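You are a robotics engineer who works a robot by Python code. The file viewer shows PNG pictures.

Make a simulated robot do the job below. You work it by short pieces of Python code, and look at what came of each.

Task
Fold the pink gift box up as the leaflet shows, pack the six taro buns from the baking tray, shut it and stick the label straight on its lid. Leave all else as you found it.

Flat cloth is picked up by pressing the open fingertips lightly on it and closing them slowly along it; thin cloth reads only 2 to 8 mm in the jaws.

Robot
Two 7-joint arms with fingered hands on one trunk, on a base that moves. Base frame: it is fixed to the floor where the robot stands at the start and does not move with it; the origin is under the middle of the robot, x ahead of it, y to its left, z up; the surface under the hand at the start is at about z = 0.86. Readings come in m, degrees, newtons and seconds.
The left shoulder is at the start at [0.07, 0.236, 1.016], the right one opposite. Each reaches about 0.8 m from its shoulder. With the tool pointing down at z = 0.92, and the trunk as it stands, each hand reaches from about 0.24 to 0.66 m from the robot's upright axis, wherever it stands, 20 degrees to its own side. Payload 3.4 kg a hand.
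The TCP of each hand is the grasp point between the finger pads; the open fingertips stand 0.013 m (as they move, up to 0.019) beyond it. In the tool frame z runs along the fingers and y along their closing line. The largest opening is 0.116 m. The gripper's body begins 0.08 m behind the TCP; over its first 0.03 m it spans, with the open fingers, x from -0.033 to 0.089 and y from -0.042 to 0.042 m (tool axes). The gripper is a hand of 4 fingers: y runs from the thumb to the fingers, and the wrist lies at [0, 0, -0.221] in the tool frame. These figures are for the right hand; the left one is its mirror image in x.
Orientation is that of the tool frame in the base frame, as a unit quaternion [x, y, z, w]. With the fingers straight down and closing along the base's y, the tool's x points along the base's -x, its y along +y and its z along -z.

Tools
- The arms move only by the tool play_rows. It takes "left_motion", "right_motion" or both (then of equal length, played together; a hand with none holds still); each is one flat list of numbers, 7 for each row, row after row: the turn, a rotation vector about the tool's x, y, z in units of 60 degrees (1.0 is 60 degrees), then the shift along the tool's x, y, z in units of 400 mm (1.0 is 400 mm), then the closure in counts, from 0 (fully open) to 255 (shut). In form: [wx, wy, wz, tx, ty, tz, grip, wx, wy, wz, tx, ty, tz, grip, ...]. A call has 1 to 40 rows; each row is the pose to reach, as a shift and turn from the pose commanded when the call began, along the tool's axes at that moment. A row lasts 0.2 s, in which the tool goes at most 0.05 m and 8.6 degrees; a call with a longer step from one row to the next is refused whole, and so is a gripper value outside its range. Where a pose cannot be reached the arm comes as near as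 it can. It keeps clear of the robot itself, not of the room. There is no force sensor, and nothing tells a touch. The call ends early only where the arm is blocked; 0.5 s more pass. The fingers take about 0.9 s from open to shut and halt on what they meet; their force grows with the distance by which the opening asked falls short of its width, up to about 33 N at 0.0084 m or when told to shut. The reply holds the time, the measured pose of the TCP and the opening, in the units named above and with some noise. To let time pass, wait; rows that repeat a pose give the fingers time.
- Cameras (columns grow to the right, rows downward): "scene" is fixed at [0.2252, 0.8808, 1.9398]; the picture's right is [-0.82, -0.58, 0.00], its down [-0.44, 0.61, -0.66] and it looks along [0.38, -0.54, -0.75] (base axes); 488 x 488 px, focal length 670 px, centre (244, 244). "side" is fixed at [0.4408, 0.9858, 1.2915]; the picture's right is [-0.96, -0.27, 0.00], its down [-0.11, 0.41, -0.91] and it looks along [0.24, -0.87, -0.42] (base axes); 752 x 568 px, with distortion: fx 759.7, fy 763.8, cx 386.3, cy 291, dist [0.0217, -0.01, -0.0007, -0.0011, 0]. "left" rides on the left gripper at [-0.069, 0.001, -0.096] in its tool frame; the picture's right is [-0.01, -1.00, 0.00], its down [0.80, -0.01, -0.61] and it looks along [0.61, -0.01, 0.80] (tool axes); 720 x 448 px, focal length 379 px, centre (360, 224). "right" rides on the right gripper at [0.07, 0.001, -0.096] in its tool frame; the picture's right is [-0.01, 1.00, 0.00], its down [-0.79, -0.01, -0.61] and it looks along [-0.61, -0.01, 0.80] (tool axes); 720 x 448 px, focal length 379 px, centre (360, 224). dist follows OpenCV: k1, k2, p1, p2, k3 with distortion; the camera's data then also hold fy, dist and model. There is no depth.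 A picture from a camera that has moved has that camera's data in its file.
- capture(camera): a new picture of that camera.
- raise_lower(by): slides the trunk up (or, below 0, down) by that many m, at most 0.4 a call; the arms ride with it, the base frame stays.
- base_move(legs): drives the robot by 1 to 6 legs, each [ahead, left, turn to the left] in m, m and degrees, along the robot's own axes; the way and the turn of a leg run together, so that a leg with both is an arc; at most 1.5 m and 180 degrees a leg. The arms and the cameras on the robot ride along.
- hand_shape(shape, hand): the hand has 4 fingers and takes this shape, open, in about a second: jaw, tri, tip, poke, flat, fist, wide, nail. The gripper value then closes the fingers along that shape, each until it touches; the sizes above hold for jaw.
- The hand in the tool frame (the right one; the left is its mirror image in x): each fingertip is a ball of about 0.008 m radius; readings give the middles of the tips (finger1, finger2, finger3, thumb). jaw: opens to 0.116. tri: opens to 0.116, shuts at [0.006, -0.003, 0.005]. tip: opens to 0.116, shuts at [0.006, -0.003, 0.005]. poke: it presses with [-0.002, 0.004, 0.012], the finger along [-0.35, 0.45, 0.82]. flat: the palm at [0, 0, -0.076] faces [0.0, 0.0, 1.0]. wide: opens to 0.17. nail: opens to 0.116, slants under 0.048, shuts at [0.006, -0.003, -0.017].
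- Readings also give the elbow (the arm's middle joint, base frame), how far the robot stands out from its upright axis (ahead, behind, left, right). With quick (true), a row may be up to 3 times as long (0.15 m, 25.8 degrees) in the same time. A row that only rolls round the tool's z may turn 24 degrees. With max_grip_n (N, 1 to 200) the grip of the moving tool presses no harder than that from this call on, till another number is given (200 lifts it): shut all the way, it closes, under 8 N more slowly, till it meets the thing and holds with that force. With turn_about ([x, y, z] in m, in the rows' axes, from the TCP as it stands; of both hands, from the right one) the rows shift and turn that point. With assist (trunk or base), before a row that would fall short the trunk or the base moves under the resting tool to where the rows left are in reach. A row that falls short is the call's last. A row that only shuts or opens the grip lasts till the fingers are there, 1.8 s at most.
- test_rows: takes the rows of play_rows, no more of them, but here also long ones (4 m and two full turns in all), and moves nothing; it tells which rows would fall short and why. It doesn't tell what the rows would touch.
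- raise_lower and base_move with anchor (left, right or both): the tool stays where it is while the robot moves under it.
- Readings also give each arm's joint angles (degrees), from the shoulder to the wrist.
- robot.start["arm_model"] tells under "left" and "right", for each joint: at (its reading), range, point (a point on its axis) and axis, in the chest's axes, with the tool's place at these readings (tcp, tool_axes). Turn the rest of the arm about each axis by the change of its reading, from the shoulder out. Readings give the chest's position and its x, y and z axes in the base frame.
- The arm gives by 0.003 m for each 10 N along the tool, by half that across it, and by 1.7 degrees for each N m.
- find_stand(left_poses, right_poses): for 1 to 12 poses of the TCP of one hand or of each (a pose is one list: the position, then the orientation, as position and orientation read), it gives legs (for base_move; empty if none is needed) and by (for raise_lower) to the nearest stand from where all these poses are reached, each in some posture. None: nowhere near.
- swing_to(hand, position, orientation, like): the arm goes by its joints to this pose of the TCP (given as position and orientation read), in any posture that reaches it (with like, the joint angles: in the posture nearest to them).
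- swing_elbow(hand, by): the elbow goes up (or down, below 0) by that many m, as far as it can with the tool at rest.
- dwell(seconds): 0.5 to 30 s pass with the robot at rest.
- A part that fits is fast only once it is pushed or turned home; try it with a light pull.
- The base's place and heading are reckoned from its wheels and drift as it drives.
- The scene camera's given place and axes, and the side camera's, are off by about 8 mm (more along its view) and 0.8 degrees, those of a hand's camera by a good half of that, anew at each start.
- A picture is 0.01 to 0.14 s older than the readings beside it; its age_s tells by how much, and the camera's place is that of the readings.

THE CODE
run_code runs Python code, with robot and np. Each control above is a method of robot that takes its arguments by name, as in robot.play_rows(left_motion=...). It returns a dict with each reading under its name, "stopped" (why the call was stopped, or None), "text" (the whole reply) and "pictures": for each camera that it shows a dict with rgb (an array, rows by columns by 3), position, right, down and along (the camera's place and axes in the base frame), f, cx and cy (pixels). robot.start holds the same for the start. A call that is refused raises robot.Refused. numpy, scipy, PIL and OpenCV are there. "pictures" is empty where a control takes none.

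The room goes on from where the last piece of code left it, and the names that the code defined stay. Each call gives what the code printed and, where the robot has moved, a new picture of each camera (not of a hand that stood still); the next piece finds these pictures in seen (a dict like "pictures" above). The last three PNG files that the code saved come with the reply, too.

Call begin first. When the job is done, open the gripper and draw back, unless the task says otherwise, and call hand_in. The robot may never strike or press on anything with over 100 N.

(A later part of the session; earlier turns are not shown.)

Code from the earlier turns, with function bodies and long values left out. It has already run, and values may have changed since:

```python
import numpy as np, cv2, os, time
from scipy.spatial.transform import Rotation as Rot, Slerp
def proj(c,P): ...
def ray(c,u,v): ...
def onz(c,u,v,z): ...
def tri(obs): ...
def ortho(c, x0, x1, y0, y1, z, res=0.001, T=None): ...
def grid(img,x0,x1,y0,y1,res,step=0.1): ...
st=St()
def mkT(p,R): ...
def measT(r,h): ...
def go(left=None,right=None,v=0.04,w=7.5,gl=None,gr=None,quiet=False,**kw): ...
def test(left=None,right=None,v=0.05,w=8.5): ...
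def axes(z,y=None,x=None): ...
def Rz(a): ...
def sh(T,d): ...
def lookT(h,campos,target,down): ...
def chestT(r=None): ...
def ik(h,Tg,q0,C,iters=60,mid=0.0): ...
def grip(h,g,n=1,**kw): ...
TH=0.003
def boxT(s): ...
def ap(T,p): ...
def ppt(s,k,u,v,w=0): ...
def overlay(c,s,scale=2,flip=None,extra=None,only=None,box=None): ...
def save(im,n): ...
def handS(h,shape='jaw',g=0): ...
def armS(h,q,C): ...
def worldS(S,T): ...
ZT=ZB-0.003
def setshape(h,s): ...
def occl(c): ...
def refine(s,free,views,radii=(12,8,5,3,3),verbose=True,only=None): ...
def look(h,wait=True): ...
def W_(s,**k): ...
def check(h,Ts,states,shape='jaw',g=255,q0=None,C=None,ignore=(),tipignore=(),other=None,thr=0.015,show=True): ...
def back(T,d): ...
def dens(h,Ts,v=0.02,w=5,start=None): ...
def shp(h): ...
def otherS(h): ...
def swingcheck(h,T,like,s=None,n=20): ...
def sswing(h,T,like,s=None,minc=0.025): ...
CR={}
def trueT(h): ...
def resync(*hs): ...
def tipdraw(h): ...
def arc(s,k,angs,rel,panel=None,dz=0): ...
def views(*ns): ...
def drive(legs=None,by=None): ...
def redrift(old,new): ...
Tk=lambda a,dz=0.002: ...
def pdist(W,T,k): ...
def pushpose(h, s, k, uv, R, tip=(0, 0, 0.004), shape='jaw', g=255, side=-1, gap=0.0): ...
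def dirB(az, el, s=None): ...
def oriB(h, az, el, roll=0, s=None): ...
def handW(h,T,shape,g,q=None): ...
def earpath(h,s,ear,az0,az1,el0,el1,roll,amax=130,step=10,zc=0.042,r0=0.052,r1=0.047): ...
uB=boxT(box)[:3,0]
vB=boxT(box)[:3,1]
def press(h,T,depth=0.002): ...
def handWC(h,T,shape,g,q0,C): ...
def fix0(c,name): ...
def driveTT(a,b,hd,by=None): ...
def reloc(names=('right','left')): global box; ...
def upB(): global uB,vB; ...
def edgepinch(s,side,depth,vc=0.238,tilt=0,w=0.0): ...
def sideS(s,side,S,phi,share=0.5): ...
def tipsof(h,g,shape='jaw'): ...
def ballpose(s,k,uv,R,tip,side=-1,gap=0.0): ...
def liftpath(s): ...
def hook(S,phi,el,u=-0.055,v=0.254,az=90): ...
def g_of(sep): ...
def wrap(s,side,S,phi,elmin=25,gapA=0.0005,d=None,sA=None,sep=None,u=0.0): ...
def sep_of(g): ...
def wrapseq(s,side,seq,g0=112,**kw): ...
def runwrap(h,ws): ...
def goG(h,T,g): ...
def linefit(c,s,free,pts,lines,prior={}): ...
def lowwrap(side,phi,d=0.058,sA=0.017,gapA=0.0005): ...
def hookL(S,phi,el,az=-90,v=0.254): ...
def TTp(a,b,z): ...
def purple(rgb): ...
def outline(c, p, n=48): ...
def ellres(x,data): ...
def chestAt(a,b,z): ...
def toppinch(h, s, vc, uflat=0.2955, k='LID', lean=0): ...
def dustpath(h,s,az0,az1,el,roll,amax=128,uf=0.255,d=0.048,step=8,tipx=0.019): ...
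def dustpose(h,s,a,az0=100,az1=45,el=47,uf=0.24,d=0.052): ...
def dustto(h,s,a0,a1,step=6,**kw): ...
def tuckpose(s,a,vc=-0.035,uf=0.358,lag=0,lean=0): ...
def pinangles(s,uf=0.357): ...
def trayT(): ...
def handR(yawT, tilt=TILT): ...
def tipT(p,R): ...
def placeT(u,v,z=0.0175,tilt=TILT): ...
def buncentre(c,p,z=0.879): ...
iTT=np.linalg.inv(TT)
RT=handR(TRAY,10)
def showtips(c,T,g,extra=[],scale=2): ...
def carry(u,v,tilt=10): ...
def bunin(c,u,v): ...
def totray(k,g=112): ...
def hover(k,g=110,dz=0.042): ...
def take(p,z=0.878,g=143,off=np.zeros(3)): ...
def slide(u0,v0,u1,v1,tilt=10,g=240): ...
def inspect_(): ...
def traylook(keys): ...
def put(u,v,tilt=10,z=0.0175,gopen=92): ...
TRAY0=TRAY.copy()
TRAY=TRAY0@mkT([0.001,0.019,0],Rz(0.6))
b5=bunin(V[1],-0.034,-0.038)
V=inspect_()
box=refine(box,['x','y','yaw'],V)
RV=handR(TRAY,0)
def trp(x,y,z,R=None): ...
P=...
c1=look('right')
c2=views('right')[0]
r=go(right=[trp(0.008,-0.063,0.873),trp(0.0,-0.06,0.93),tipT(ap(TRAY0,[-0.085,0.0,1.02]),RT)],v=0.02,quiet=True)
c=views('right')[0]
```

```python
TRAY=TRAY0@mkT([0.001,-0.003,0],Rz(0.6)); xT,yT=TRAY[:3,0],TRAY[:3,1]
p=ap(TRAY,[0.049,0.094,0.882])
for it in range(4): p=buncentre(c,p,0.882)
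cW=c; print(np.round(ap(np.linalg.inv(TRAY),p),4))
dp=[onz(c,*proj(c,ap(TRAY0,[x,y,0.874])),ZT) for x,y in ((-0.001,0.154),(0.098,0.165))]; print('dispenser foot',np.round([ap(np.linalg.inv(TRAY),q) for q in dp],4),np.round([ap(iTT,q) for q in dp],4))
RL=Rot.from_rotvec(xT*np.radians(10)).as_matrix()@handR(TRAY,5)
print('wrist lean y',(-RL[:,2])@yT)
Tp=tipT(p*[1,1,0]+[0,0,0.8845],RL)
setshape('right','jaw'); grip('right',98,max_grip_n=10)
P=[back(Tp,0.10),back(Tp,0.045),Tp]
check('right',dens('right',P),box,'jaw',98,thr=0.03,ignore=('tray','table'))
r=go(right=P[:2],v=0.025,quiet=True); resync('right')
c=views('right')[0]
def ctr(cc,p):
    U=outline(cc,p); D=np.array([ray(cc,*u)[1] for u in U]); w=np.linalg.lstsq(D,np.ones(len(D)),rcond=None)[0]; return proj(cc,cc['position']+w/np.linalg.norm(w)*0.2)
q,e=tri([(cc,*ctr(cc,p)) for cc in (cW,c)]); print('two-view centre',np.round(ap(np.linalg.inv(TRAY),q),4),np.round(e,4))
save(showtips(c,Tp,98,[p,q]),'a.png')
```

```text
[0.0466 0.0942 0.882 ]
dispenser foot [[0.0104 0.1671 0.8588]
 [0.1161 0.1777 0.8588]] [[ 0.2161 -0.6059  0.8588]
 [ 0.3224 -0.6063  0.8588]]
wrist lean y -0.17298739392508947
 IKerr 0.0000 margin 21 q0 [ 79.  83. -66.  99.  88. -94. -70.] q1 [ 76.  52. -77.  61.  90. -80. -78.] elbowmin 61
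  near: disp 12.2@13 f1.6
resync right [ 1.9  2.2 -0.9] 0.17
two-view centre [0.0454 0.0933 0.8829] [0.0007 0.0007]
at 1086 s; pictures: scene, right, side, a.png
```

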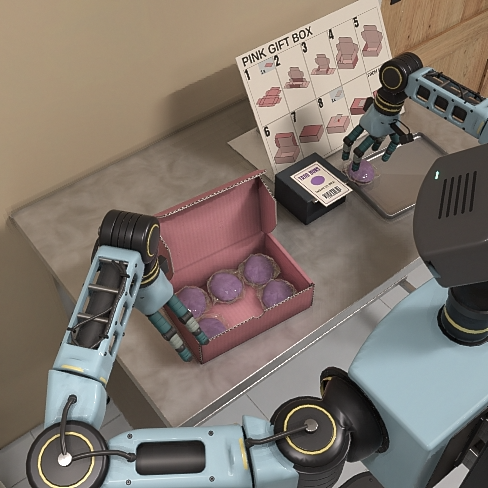

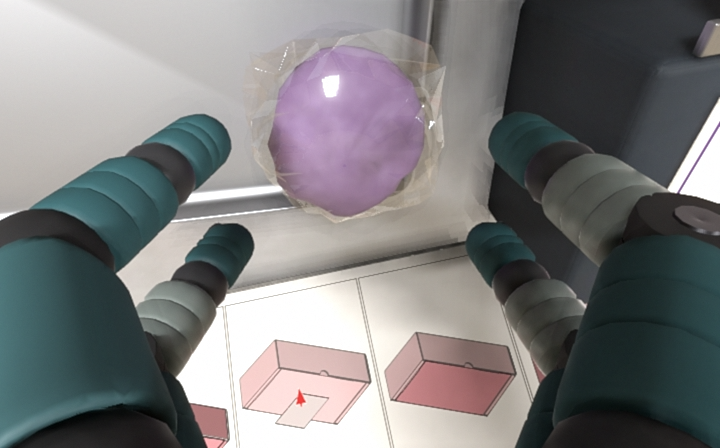

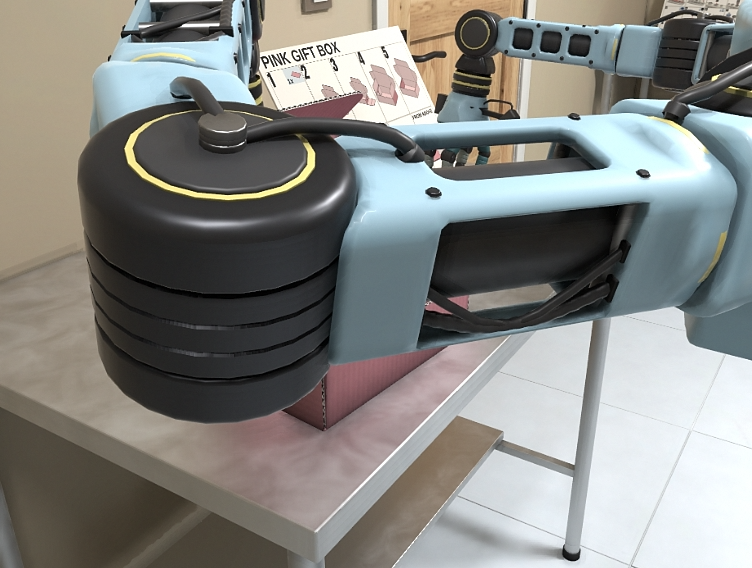

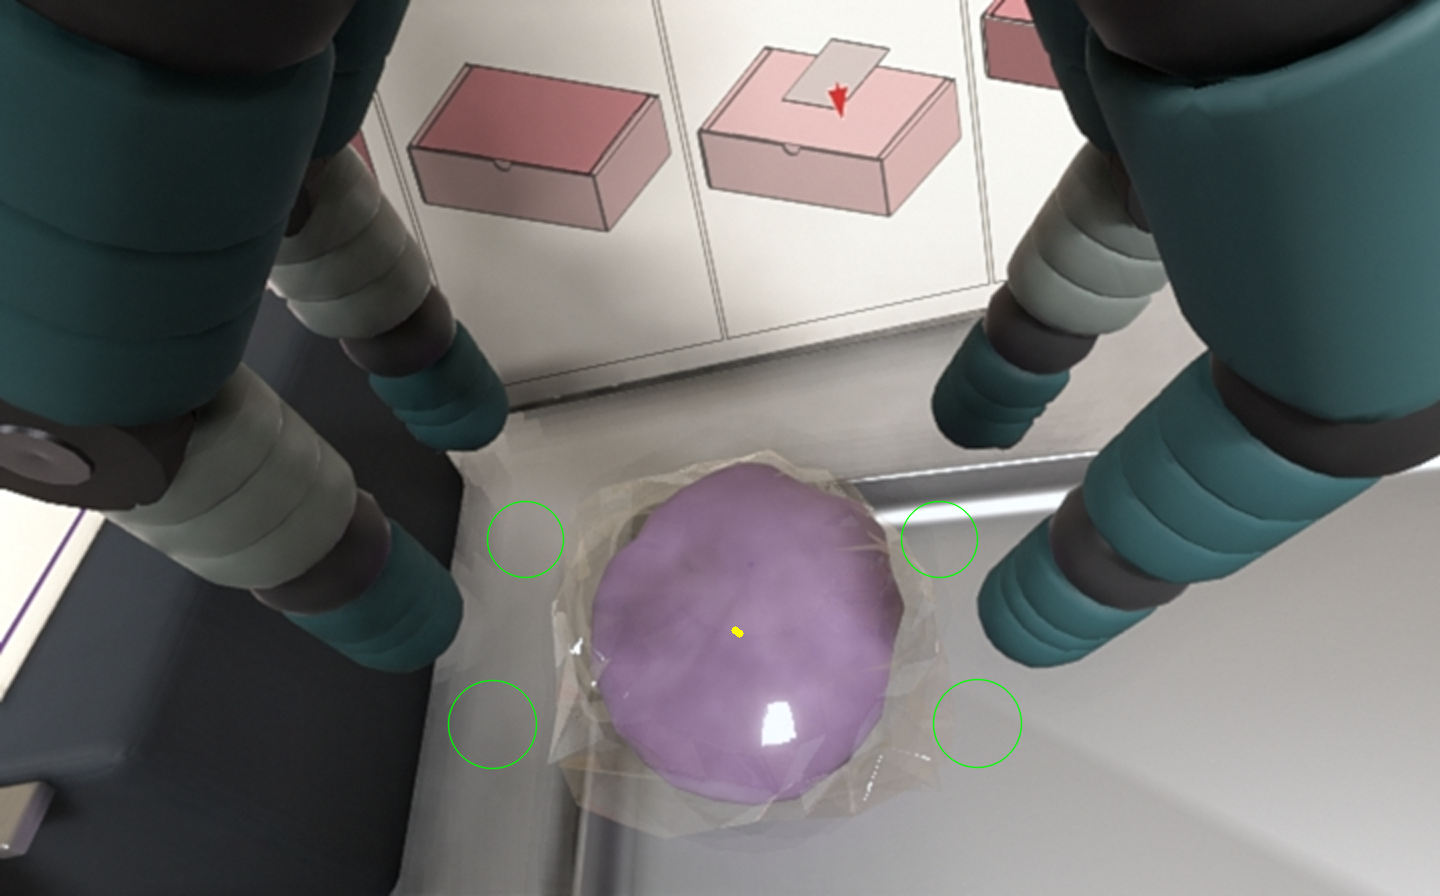

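```python
Tp=tipT(q*[1,1,0]+[0,0,0.8835]-0.0015*yT,RL)
r=go(right=[back(Tp,0.03),Tp],v=0.006,quiet=True); print('down err',np.round((measT(r,'right')[:3,3]-Tp[:3,3])*1000,1))
grip('right',144,n=3,max_grip_n=4); st.last=robot.dwell(seconds=0.5)
c1=look('right')
r=go(right=back(Tp,0.03),v=0.005,quiet=True); r=go(right=back(Tp,0.09),v=0.012,quiet=True)
c2=views('right')[0]; print('gap',st.last['right_finger_gap'],st.last['right_fingertips'])
save(np.vstack([c1['rgb'][::-1,::-1],c2['rgb'][::-1,::-1]]),'a.png')
```

```text
down err [-1.5  1.   1.2]
gap 0.0486 [[0.0191, 0.0336, 0.0055], [-0.0186, 0.0324, 0.0051], [-0.0186, -0.0332, 0.0051], [0.0179, -0.0324, 0.0052]]
at 1095 s; pictures: scene, right, side, a.png
```

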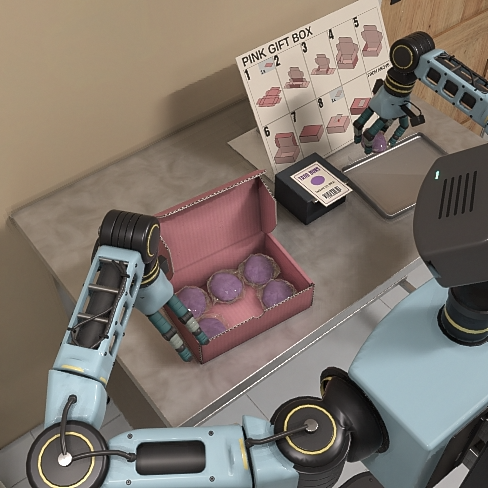

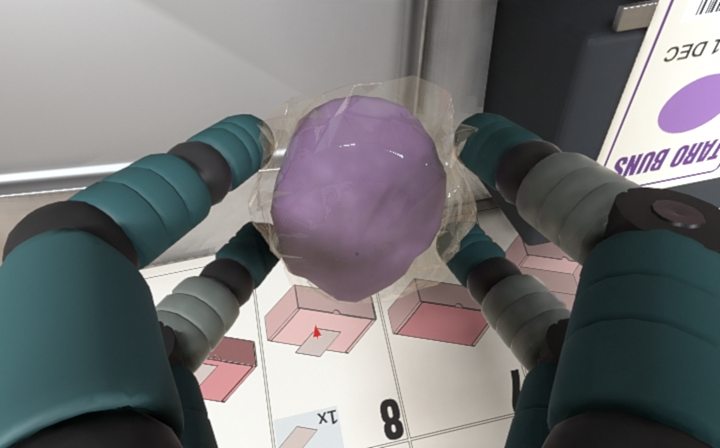

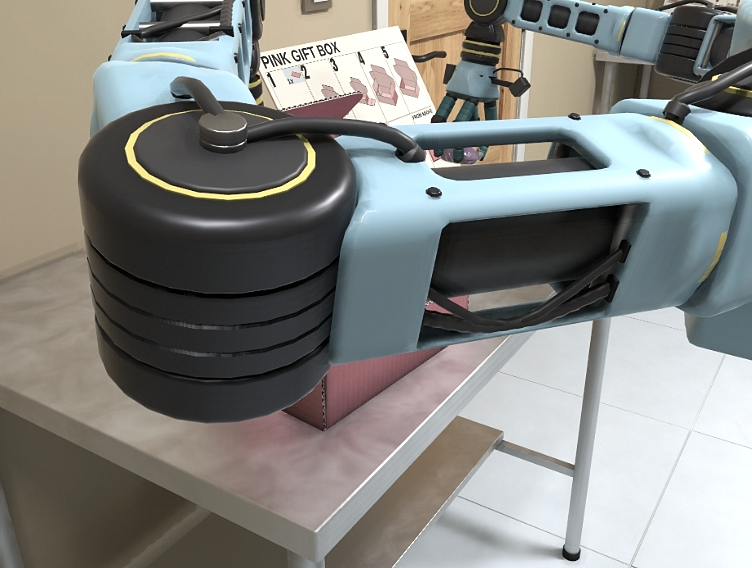

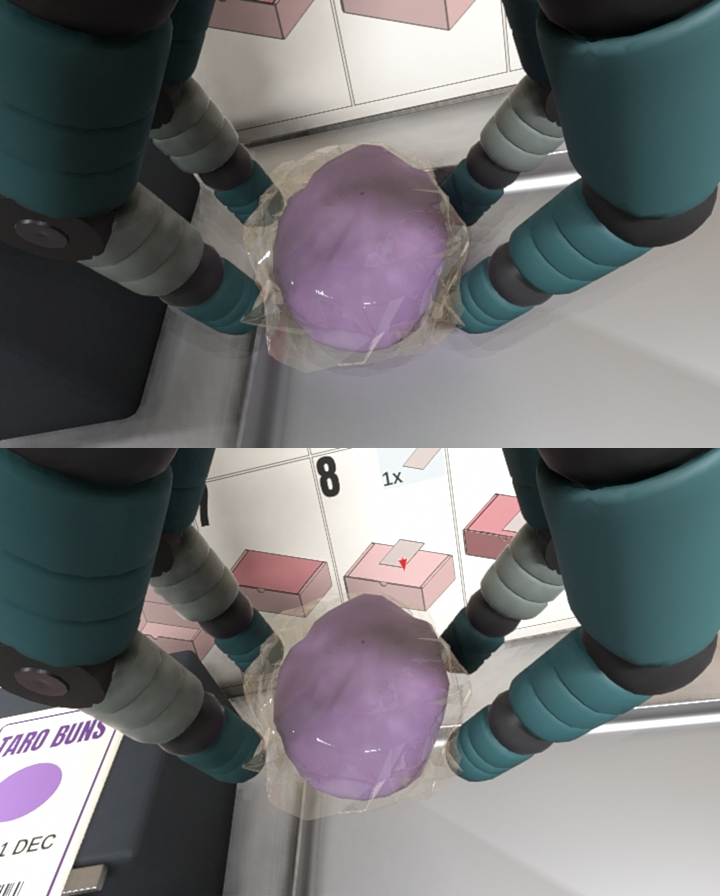

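```python
put(-0.034,0.002,tilt=4,gopen=108,z=0.0185)
r=go(right=[placeT(-0.035,0.002,0.07,4),placeT(-0.036,0.0,0.09,4)],v=0.004,quiet=True)
V=inspect_(); st.last=robot.dwell(seconds=2); V=views('left','right','scene')
box=refine(box,['x','y','yaw'],V); upB()
save(overlay(V[1],box,2),'a.png')
```

```text
resync right [-2.6  0.8  1. ] 0.31
 IKerr 0.0000 margin 22 q0 [ 88.   6. -86.  87.  84. -93.  -4.] q1 [ 85.   5. -97.  85.  81. -82.  -3.] elbowmin 85
  near: 
err [ 0.  -0.  -0.6] gap 0.0485
[[0.0191, 0.04, 0.0045], [-0.0193, 0.0404, 0.0037], [-0.0197, -0.0424, 0.0047], [0.0188, -0.042, 0.004]]
refine x=0.6875(0.1) y=0.2837(0.2) yaw=-22.8(0.1) | n 481 med 1.30
at 1117 s; pictures: scene, right, side, b.png, a.png
```

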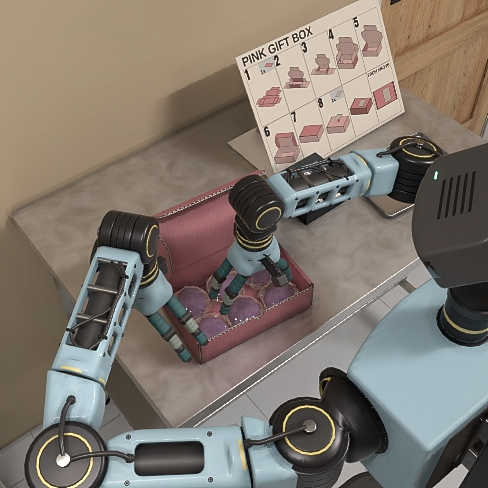

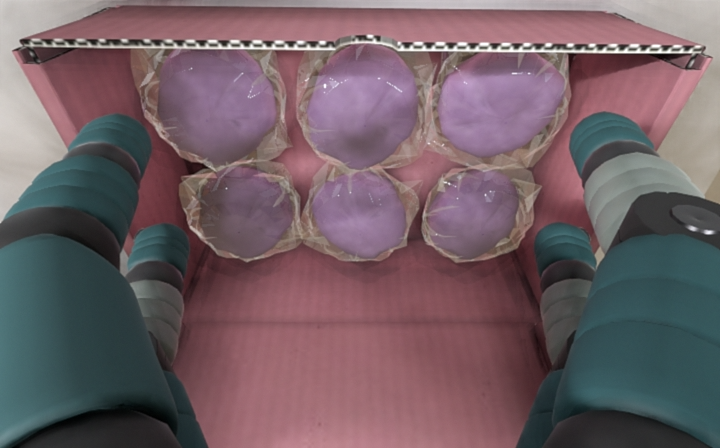

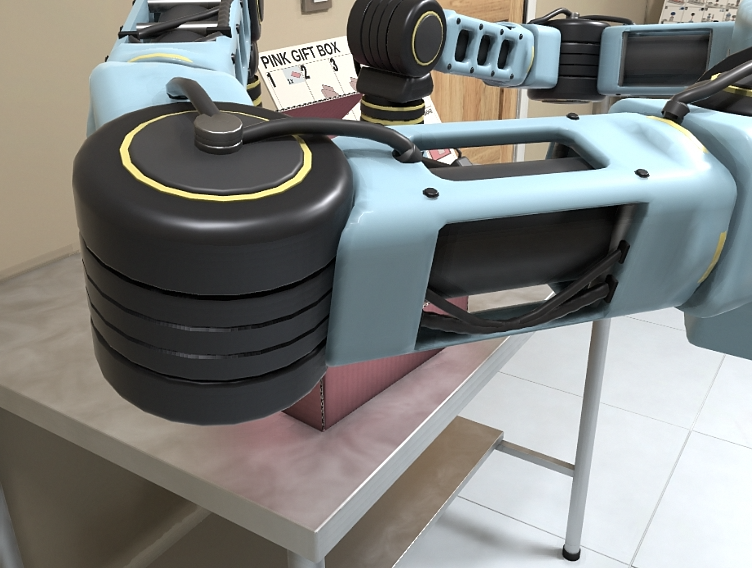

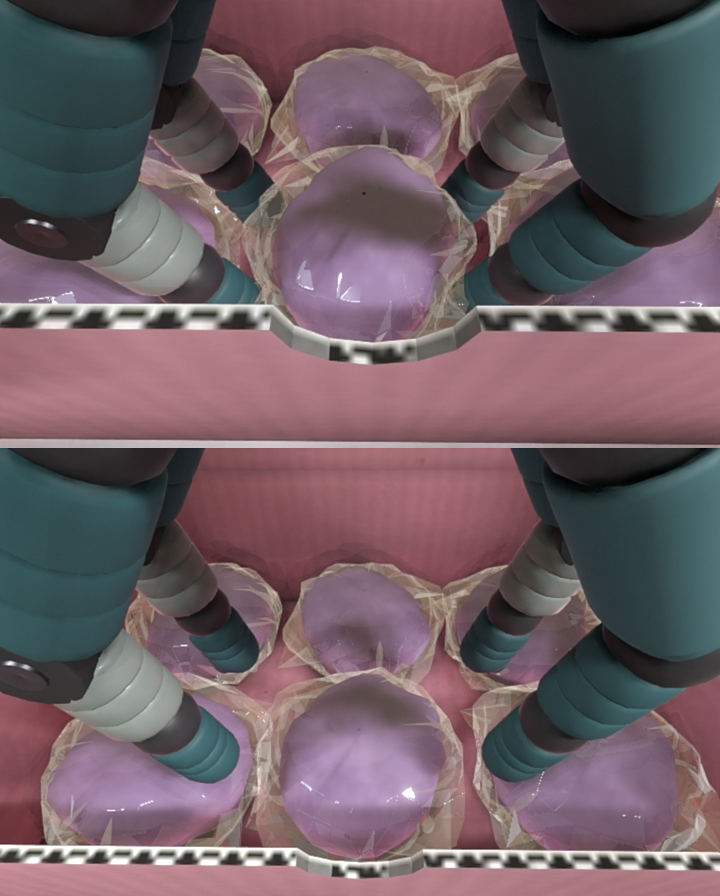

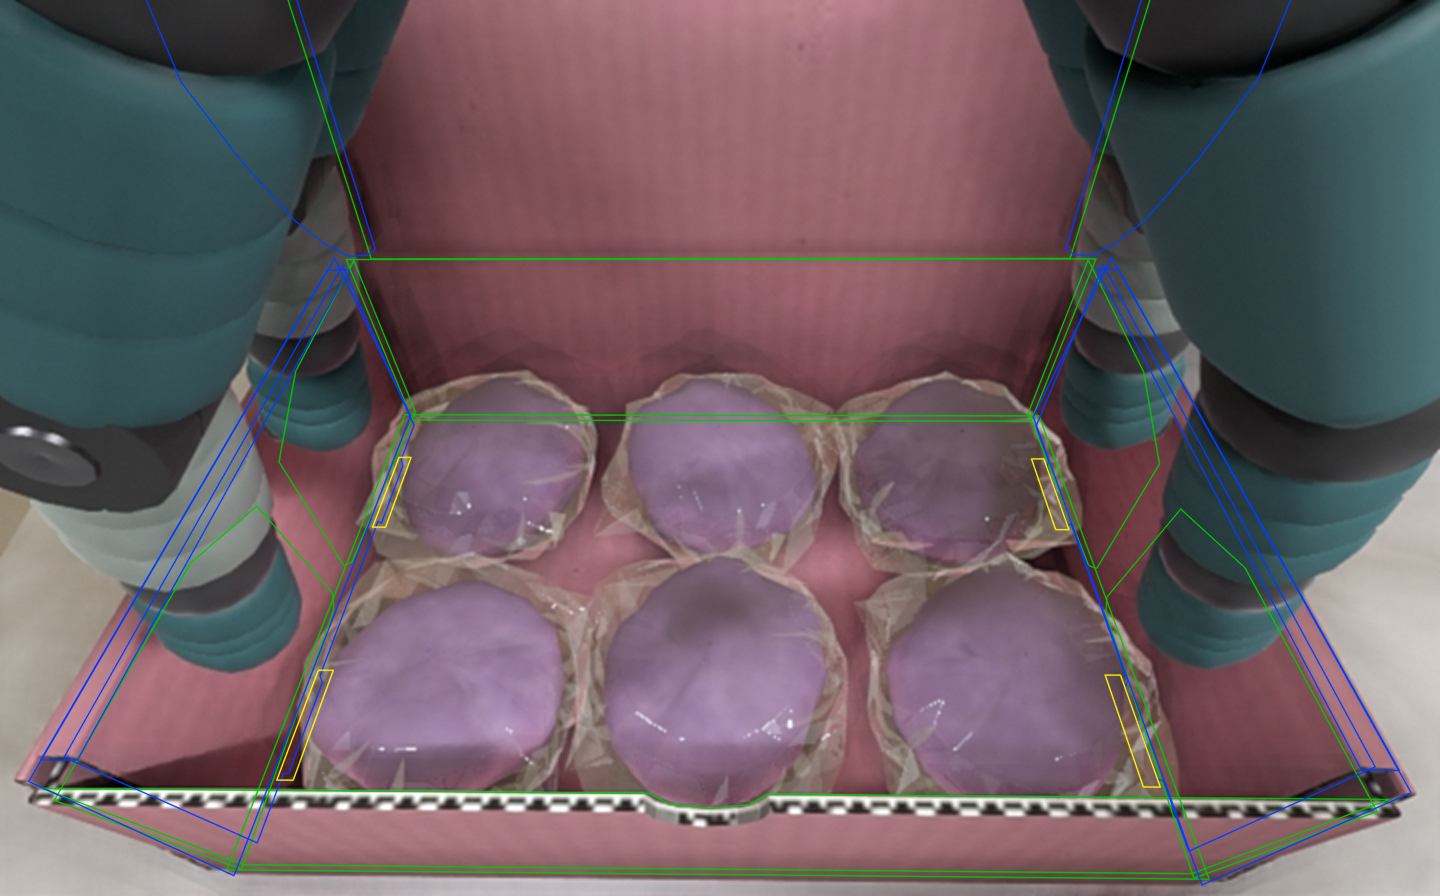

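```python
r=go(right=[placeT(-0.075,-0.10,0.14,4),placeT(-0.09,-0.22,0.16,4)],v=0.04,quiet=True)
Lv1=lookT('left',ap(boxT(box),[-0.082,0.13,0.27]),ap(boxT(box),[-0.082,0.0,0.02]),vB*-1+[0,0,0.0])
Lv1=mkT(ap(boxT(box),[-0.085,0.055,0.165]),oriB('left',90,80,0))
print(np.round(ap(np.linalg.inv(boxT(box)),(Lv1@CR['left'])[:3,3]),3))
check('left',dens('left',[Lv1]),box,'wide',0,thr=0.05,other=otherS('left')); print(test(left=Lv1)[:30])
```

```text
[-0.086  0.107  0.271]
 IKerr 0.0000 margin 17 q0 [  97.   61.  -84.  115.   98.  -98. -114.] q1 [ 111.   34. -100.  114.  104.  -95. -108.] elbowmin 114
  near: DL 7.7@3 f3.13
every row is in reach
left fin
at 1119 s; pictures: scene, right, side
```

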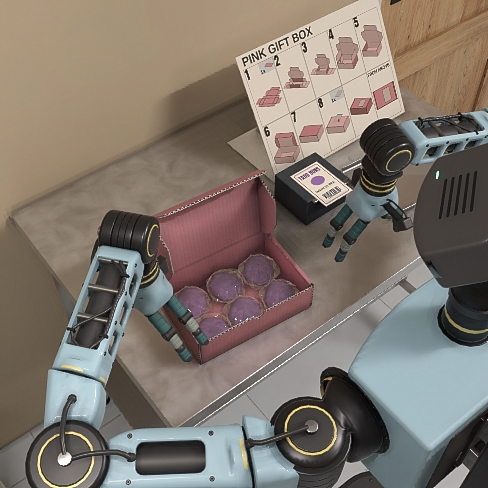

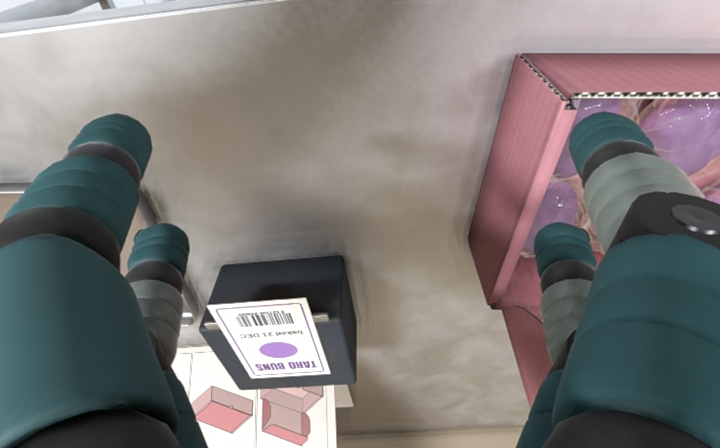

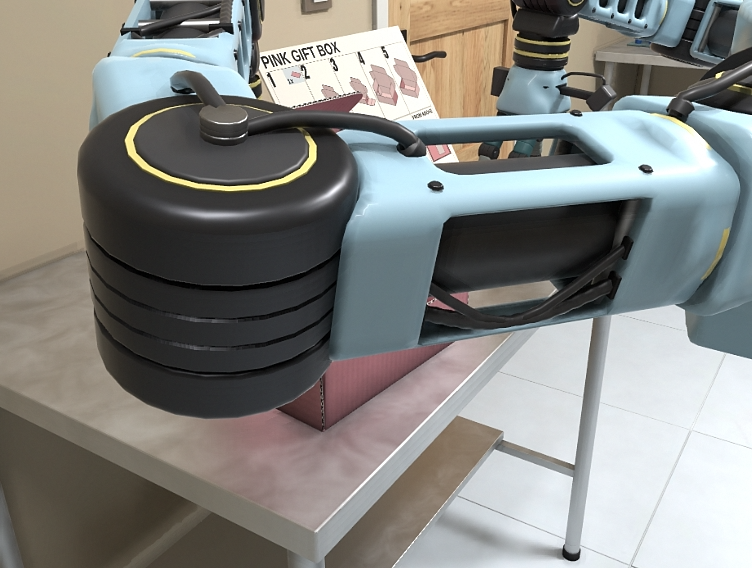

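```python
Lv0=mkT(ap(boxT(box),[-0.10,0.19,0.175]),oriB('left',90,84,0))
check('left',dens('left',[Lv0,Lv1]),box,'wide',0,thr=0.05,other=otherS('left'))
r=go(left=[Lv0,Lv1],v=0.03)
V=views('left','right','scene')
box=refine(box,['x','y','yaw','F','LID'],V); upB()
save(overlay(V[0],box,3,flip=False,box=(170,0,600,400)),'a.png')
```

```text
IKerr 0.0000 margin 14 q0 [  97.   64.  -83.  115.   98.  -99. -118.] q1 [ 112.   34. -100.  114.  104.  -94. -109.] elbowmin 114
  near: DL 23.8@9 f4.13
left p [0.6319 0.37   1.0281] err mm [1.4 2.6 1.3] deg 0.2 gap 0.1674 q [99.7, 35.7, -87.4, 115.1, 97.8, -103.7, -106.4]
refine x=0.6861(0.1) y=0.2837(0.2) yaw=-22.9(0.1) F=88.0(0.3) LID=-5.5(0.3) | n 335 med 0.79
at 1122 s; pictures: scene, left, side, a.png
```

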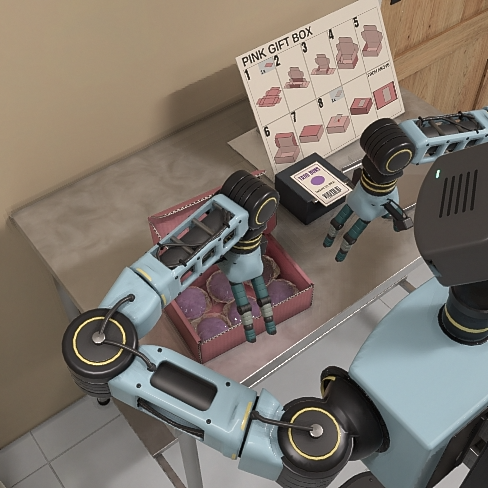

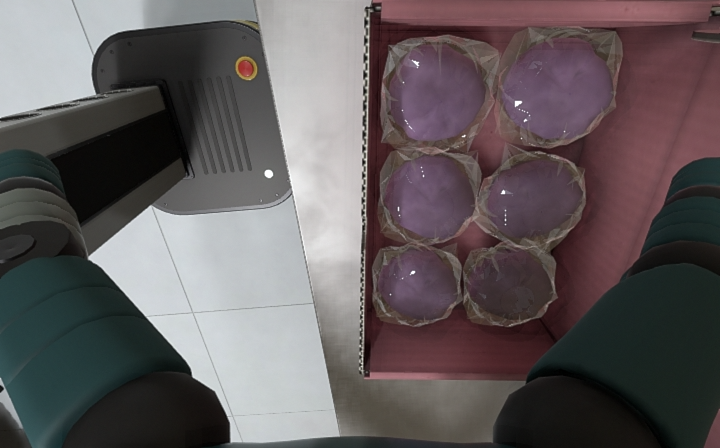

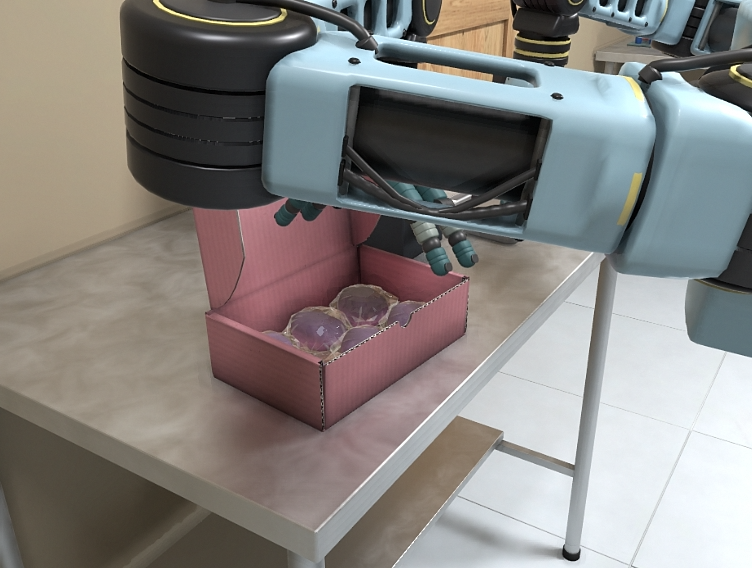

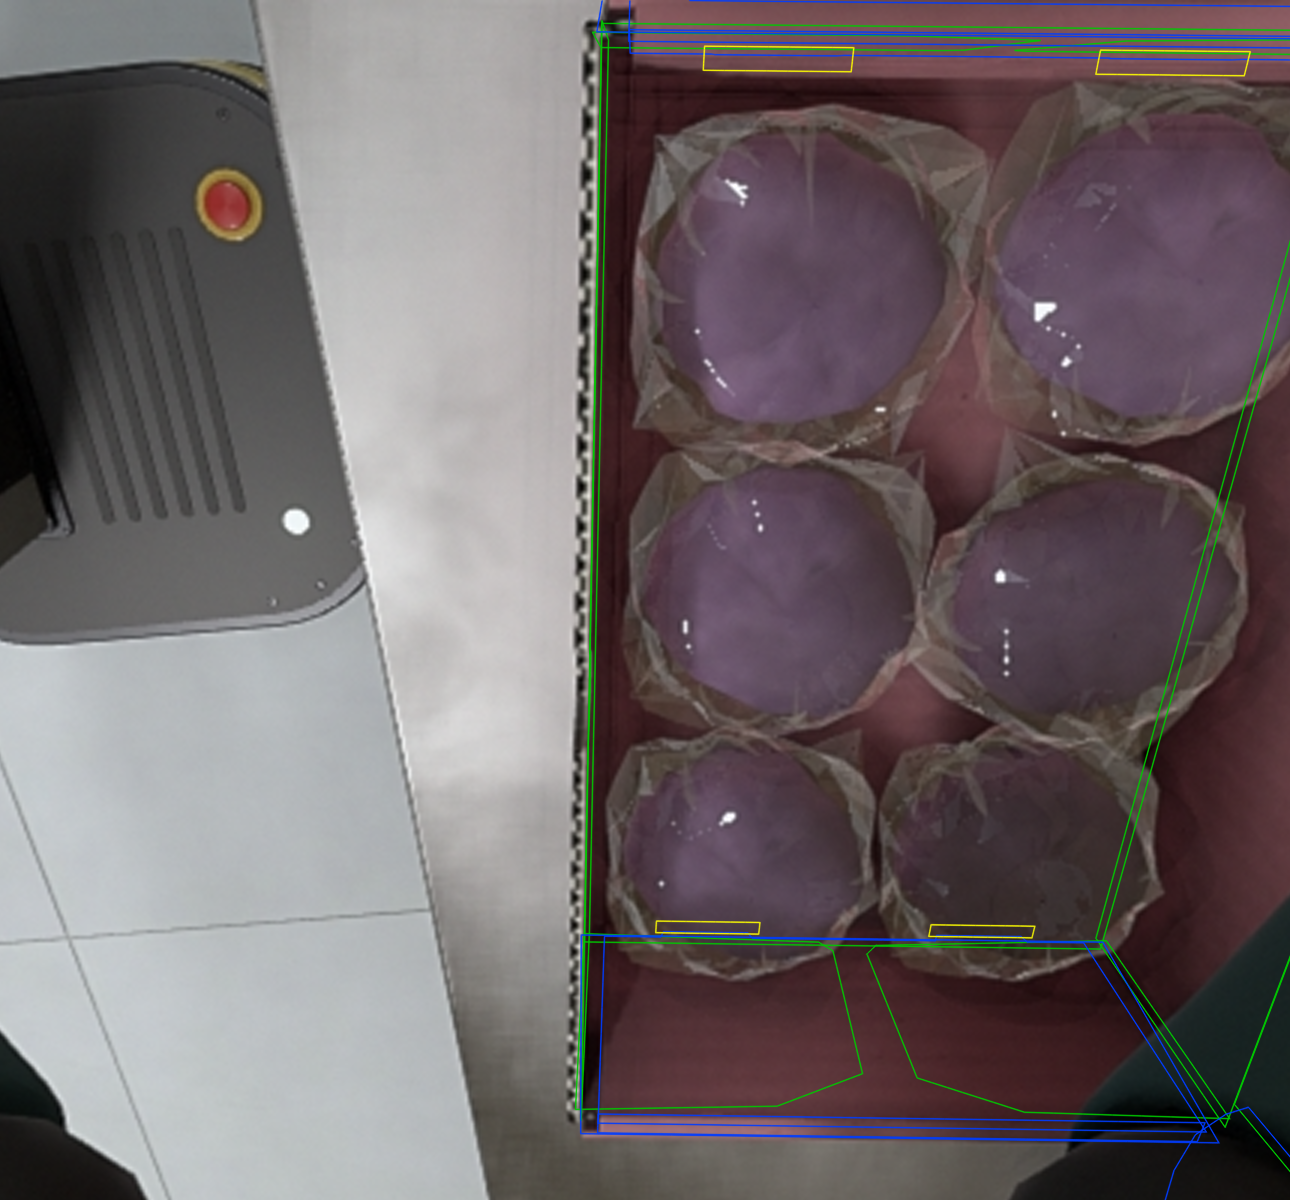

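```python
def lidwrap(s,L,th,p=0.030,r=0.034,vc=-0.02):
    # far fingertips on the lid, near ones on the tuck flap; returns pose and grip value
    S=W_(s,LID=L,TUCK=th); A=ppt(S,'LID',0.3055-p,vc,-TH-0.008); Bq=ppt(S,'TUCK',0.3055+r,vc,-TH-0.008)
    y=A-Bq; d=np.linalg.norm(y); y/=d; x=-boxT(s)[:3,1]; z=np.cross(x,y)
    if z[2]>0: z=-z
    R=axes(z,x=x); return tipT((A+Bq)/2,R),(0.0655-d/2)/0.0575*255
def lidpush(s,L,tilt,g,p=0.030,vc=-0.02):
    S=W_(s,LID=L); A=ppt(S,'LID',0.3055-p,vc,-TH-0.008); B_=boxT(s)[:3,:3]; t=np.radians(tilt)
    z=B_@np.array([np.sin(t),0,-np.cos(t)]); f=B_@np.array([np.cos(t),0,np.sin(t)]); R=axes(z,x=-B_[:,1])
    return tipT(A-f*(0.0655-0.0575*g/255),R)
def tiltof(T): z=boxT(box)[:3,:3].T@T[:3,2]; return np.degrees(np.arctan2(z[0],-z[2]))
for L,th in ((55,52),(55,75),(55,102),(68,102),(76,100)):
    T,g=lidwrap(box,L,th); tip=ap(np.linalg.inv(boxT(box)),ppt(W_(box,LID=L,TUCK=th),'TUCK',0.3733,0,-TH))
    print(L,th,'tilt %.0f g %.0f'%(tiltof(T),g),'tuck tip outer u,z',np.round(tip[[0,2]],4))
print('front wall top inner',np.round(ap(np.linalg.inv(boxT(box)),ppt(box,'F',-0.1518,0.05,0))[[0,2]],4))
LA=[-5,5,15,25,35,45,55]; pa=lambda L:0.016+0.014*(L+5)/60
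for (a,b,z) in ((-0.33,-0.29,1.25),(-0.29,-0.26,1.25),(-0.29,-0.26,1.33)):
    C=chestAt(a,b,z); print('===',a,b,z)
    TA=[lidpush(box,L,-3,100,p=pa(L)) for L in LA]; SA=[W_(box,LID=L) for L in LA]
    q0,_=ik('right',TA[0],[95,10,-84,68,96,-101,-116],C,mid=0.2)
    Q,E,_=check('right',TA,SA,'jaw',100,q0=q0,C=C,tipignore=('LID',),thr=0.02)
    seq=[(55,52),(55,65),(55,80),(55,92),(55,102),(62,102),(68,102),(72,101),(76,100)]
    TB=[lidwrap(box,*x) for x in seq]; SB=[W_(box,LID=x[0],TUCK=x[1]) for x in seq]
    Q,E,_=check('right',[x[0] for x in TB],SB,'jaw',[x[1] for x in TB],q0=Q[-1],C=C,tipignore=('LID','TUCK'),thr=0.02)
    O=[np.vstack([worldS(handS('right','jaw',x[1]),x[0]),armS('right',q,C)]) for x,q in zip(TB,Q)]
    for az,el in ((-90,60),(-95,50)):
        Tb=pushpose('left',SB[0],'K',(0.0793+0.035,0.0),oriB('left',az,el,-90),tip=(-0.019,0,0.004))
        qb,e=ik('left',Tb,[73,36,-75,56,119,-84,-89],C,mid=0.2)
        check('left',[Tb]*len(SB),SB,'jaw',255,q0=qb,C=C,tipignore=('K',),other=O,thr=0.04)
```

```text
55 52 tilt -10 g 144 tuck tip outer u,z [-0.1051  0.15  ]
55 75 tilt 2 g 152 tuck tip outer u,z [-0.094   0.1253]
55 102 tilt 16 g 168 tuck tip outer u,z [-0.0699  0.1047]
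68 102 tilt 29 g 168 tuck tip outer u,z [-0.0738  0.0694]
76 100 tilt 36 g 167 tuck tip outer u,z [-0.0745  0.0479]
front wall top inner [-0.0803  0.071 ]
=== -0.33 -0.29 1.25
 IKerr 0.0000 margin 20 q0 [  95.   -3.  -89.   49.   96.  -95. -122.] q1 [ 94.   9. -95.  89.  97. -86. -95.] elbowmin 49
  near: TUCK -8.3@5 f1.12, LID_tip 0.2@6 f4.13, LID 1.6@0 f4.11
 IKerr 0.0000 margin 25 q0 [  92.    7.  -93.   79.  102.  -90. -103.] q1 [  92.    3. -111.  111.   52.  -88.  -59.] elbowmin 79
  near: TUCK_tip 0.1@0 f2.13, LID_tip 0.1@0 f3.13, F 3.4@8 f1.13, LID 11.2@4 f3.11, TUCK 11.9@6 f1.11
 IKerr 0.0000 margin 36 q0 [ 66.  14. -73.  44.  95. -71. -74.] q1 [ 63.  13. -65.  44.  88. -74. -74.] elbowmin 44
  near: LID -2.8@0 cam, K 0.0@0 f4.3, K_tip 0.0@0 f4.3, table 25.0@0 f3.13, base 25.9@0 f4.13, DL 35.1@0 palm
 IKerr 0.0001 margin 26 q0 [ 65.   8. -64.  28. 100. -76. -93.] q1 [ 63.   7. -55.  28.  91. -79. -93.] elbowmin 28
  near: LID -8.2@0 cam, K 0.0@0 f1.8, K_tip 0.0@0 f1.8, DL 14.2@0 cam, table 24.2@0 f3.13, base 25.1@0 f4.13, KL 29.8@0 palm, IL 29.9@0 palm, PL 30.6@0 palm, SL 32.3@0 palm
=== -0.29 -0.26 1.25
 IKerr 0.0000 margin 22 q0 [  97.   10.  -92.   72.  100.  -93. -112.] q1 [ 96.  17. -97. 103.  97. -84. -89.] elbowmin 72
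  near: TUCK -8.3@5 f1.12, LID_tip 0.2@6 f4.13, LID 1.6@0 f4.11
 IKerr 0.0000 margin 22 q0 [ 93.  16. -95.  95. 103. -87. -96.] q1 [  96.    5. -114.  122.   53.  -89.  -50.] elbowmin 95
  near: TUCK_tip 0.1@0 f2.13, LID_tip 0.1@0 f3.13, F 3.4@8 f1.13, LID 11.2@4 f3.11, TUCK 11.9@6 f1.11
 IKerr 0.0000 margin 42 q0 [ 64.  20. -76.  62.  93. -66. -62.] q1 [ 60.  19. -68.  62.  86. -70. -62.] elbowmin 62
  near: LID -2.8@0 cam, K 0.0@0 f4.3, K_tip 0.0@0 f4.3, table 25.0@0 f3.13, base 25.9@0 f4.13, DL 35.1@0 palm
 IKerr 0.0000 margin 39 q0 [ 60.  18. -68.  54. 100. -70. -78.] q1 [ 56.  16. -60.  54.  93. -73. -78.] elbowmin 54
  near: LID -8.2@0 cam, K 0.0@0 f1.8, K_tip 0.0@0 f1.8, DL 14.2@0 cam, table 24.2@0 f3.13, base 25.1@0 f4.13, KL 29.8@0 palm, IL 29.9@0 palm, PL 30.6@0 palm, SL 32.3@0 palm
=== -0.29 -0.26 1.33
 IKerr 0.0000 margin 27 q0 [  87.   10.  -93.   73.   91.  -88. -112.] q1 [ 84.  16. -99. 101.  85. -81. -89.] elbowmin 73
  near: TUCK -8.3@5 f1.12, LID_tip 0.2@6 f4.13, LID 1.6@0 f4.11
 IKerr 0.0000 margin 22 q0 [ 82.  15. -96.  92.  92. -84. -98.] q1 [  73.    9. -114.  114.   32.  -93.  -58.] elbowmin 92
  near: TUCK_tip 0.1@0 f2.13, LID_tip 0.1@0 f3.13, F 3.4@8 f1.13, LID 11.2@4 f3.11, TUCK 11.9@6 f1.11
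 IKerr 0.0000 margin 33 q0 [ 57.  12. -75.  46.  92. -62. -74.] q1 [ 54.  10. -65.  46.  83. -65. -74.] elbowmin 46
  near: LID -2.8@0 cam, K 0.0@0 f4.3, K_tip 0.0@0 f4.3, table 25.0@0 f3.13, base 25.9@0 f4.13, DL 35.1@0 palm
 IKerr 0.0001 margin 28 q0 [ 56.   6. -65.  30.  99. -68. -95.] q1 [ 53.   5. -55.  30.  89. -70. -94.] elbowmin 30
  near: LID -8.2@0 cam, K 0.0@0 f1.8, K_tip 0.0@0 f1.8, DL 14.2@0 cam, table 24.2@0 f3.13, base 25.1@0 f4.13, KL 29.8@0 palm, IL 29.9@0 palm, PL 30.6@0 palm, SL 32.3@0 palm
at 1122 s; pictures: none, as the robot has not moved
```

```python
Lv2=lookT('left',ap(boxT(box),[-0.07,0.33,0.20]),ap(boxT(box),[0.02,0.08,0.08]),[0,0,1])
r=go(left=[Lv0,mkT(ap(boxT(box),[-0.09,0.25,0.13]),oriB('left',90,84,0))],v=0.03,quiet=True)
drive(by=0.09)
C=chestT()
TA=[lidpush(box,L,-3,35,p=pa(L)) for L in LA+[60]]; SA=[W_(box,LID=L) for L in LA+[60]]
q0,_=ik('right',TA[0],[95,10,-84,68,96,-101,-116],C,mid=0.2)
Q,E,_=check('right',TA,SA,'jaw',35,q0=q0,C=C,tipignore=('LID',),thr=0.02)
seq=[(60,52),(60,65),(60,80),(60,92),(60,101),(64,101),(68,101),(72,100),(75,99)]
TB=[lidwrap(box,*x) for x in seq]; SB=[W_(box,LID=x[0],TUCK=x[1]) for x in seq]
Q,E,_=check('right',[x[0] for x in TB],SB,'jaw',[x[1] for x in TB],q0=Q[-1],C=C,tipignore=('LID','TUCK'),thr=0.02)
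O=[np.vstack([worldS(handS('right','jaw',x[1]),x[0]),armS('right',q,C)]) for x,q in zip(TB,Q)]
for az,el,h in ((-95,65,0.045),(-98,62,0.045),(-95,70,0.04)):
    Tb=pushpose('left',SB[0],'K',(0.0793+h,-0.005),oriB('left',az,el,-90),tip=(-0.019,0,0.004))
    qb,e=ik('left',Tb,[73,36,-75,56,119,-84,-89],C,mid=0.2)
    check('left',[Tb]*len(SB),SB,'jaw',255,q0=qb,C=C,tipignore=('K',),other=O,thr=0.04)
Ra=sh(st.cmd['right'],[0,0,0.07]); Rb=sh(TA[0],0.012*uB+[0,0,0.095]); Rc=sh(TA[0],0.012*uB)
check('right',dens('right',[Ra,Rb,Rc]),box,'jaw',35,thr=0.04,other=otherS('right')); print(test(right=[Ra,Rb,Rc])[:200])
```

```text
chest in TT [-0.329 -0.286  1.264]
 IKerr 0.0000 margin 22 q0 [  94.    1.  -91.   57.   97.  -93. -118.] q1 [ 92.  10. -96.  94.  94. -84. -91.] elbowmin 57
  near: TUCK -2.2@0 f3.10, LID -2.1@0 f3.10, LID_tip -2.1@0 f3.10
 IKerr 0.0000 margin 27 q0 [ 90.   9. -95.  86.  96. -86. -98.] q1 [  89.    5. -110.  111.   50.  -88.  -61.] elbowmin 86
  near: TUCK_tip 0.1@0 f1.13, LID_tip 0.1@0 f3.13, F 6.4@8 f1.13, LID 11.3@6 f3.11, TUCK 11.9@5 f2.11
 IKerr 0.0000 margin 31 q0 [ 69.   9. -75.  39.  93. -73. -77.] q1 [ 66.   8. -68.  39.  86. -76. -77.] elbowmin 39
  near: K 0.0@0 f1.9, K_tip 0.0@0 f1.9, LID 0.7@0 f1.9, base 35.4@0 f4.13, table 35.5@0 f3.13, other 39.7@0 
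 IKerr 0.0000 margin 28 q0 [ 68.   6. -73.  32.  95. -75. -85.] q1 [ 66.   5. -65.  32.  88. -77. -85.] elbowmin 32
  near: K 0.1@0 f1.9, K_tip 0.1@0 f1.9, LID 0.6@0 f1.9, table 35.2@0 f3.13, base 35.4@0 f4.13
 IKerr 0.0000 margin 29 q0 [ 70.   7. -78.  38.  90. -74. -74.] q1 [ 67.   6. -71.  38.  83. -76. -74.] elbowmin 38
  near: K 0.1@0 f1.8, K_tip 0.1@0 f1.8, LID 0.7@0 f1.8, table 30.9@0 f3.13, base 31.5@0 f4.13, other 34.0@0 
 IKerr 0.0001 margin 13 q0 [100.  54. -81. 129. 101. -98.  -9.] q1 [  95.   -1.  -91.   52.   97.  -93. -121.] elbowmin 43
  near: LID 8.3@27 f3.10, TUCK 8.5@27 f3.10
every row is in reach
right fingertips at the last pose, as now bent (base frame): [[0.669, 0.248, 1.074], [0.684, 0.283, 1.075], [0.806, 0.233, 1.068], [0.791, 0.198, 1.068]]
at 1127 s; pictures: scene, right, left, side
```

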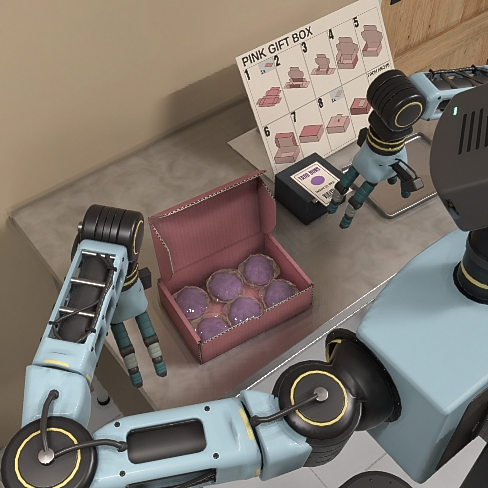

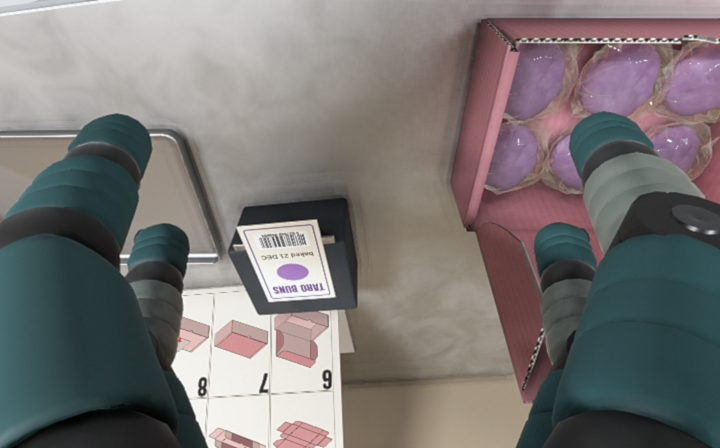

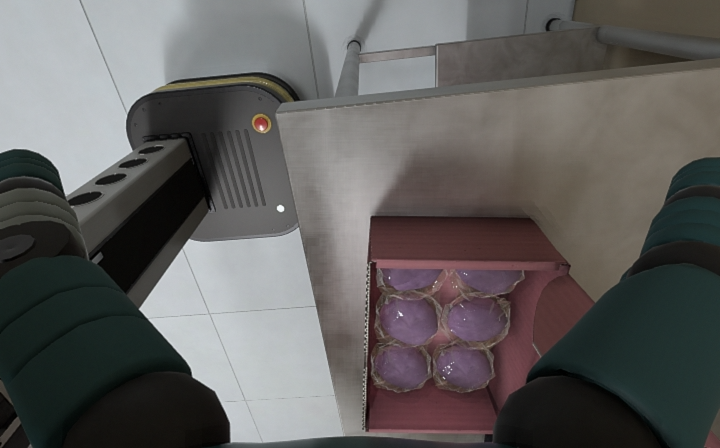

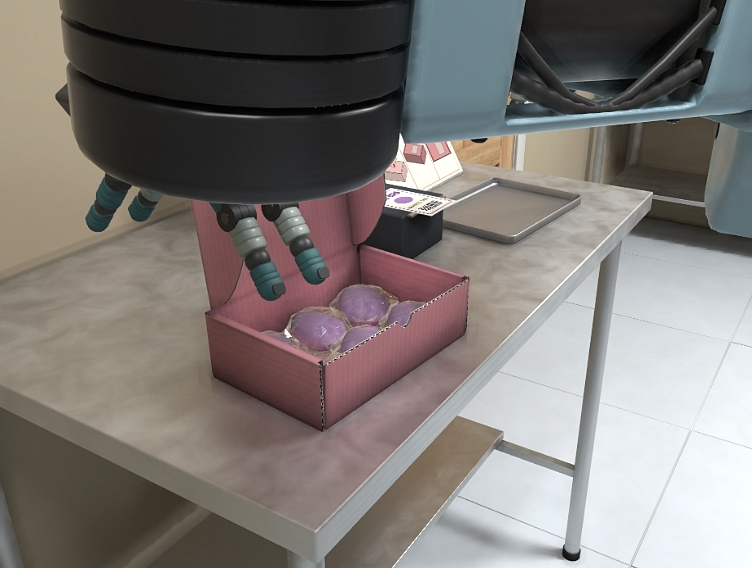

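```python
Lv3=lookT('left',ap(boxT(box),[-0.20,0.19,0.20]),ap(boxT(box),[0.02,0.03,0.075]),[0,0,1])
print(np.round(ap(np.linalg.inv(boxT(box)),Lv3[:3,3]),3),np.round(Lv3[:3,2],2))
Q,E,b=check('left',dens('left',[Lv3]),W_(box,LID=60),'wide',0,thr=0.06,other=handW('right',TA[-1],'jaw',35)); tx=test(left=Lv3); print(tx[:100])
if tx.startswith('every') and min(v[0] for v in b.values())>0.02: r=go(left=Lv3,v=0.03)
grip('right',35,max_grip_n=20)
r=go(right=[Ra,Rb],v=0.04)
V=views('left','right','scene','side')
box=refine(box,['x','y','yaw','LID','TUCK','DL','DR'],V); upB()
save(overlay(V[0],box,2),'a.png'); save(overlay(V[1],box,2,flip=True),'b.png')
```

```text
[-0.111  0.126  0.145] [ 0.25 -0.4  -0.88]
 IKerr 0.0058 margin 1 q0 [  97.   74.  -91.  121.   91.  -95. -134.] q1 [ 61.  84. -76. 143.  66. -57. -69.] elbowmin 121
  near: other 36.6@12 , TUCK 48.8@12 f2.13
left hand would fall short: row 1 (row 1: joint 4 at its end (1 is at the shoulder); short by 0.004 
right p [0.7389 0.2393 1.1726] err mm [-0.4 -0.3  1.8] deg 0.2 gap 0.1018 q [100.2, -3.9, -79.4, 46.3, 93.2, -105.7, -122.5]
refine x=0.6859(0.1) y=0.2858(0.2) yaw=-23.1(0.1) LID=-4.5(0.1) TUCK=55.9(0.3) DL=90.8(0.6) DR=93.5(0.7) | n 892 med 0.78
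at 1133 s; pictures: scene, right, side, a.png, b.png
```

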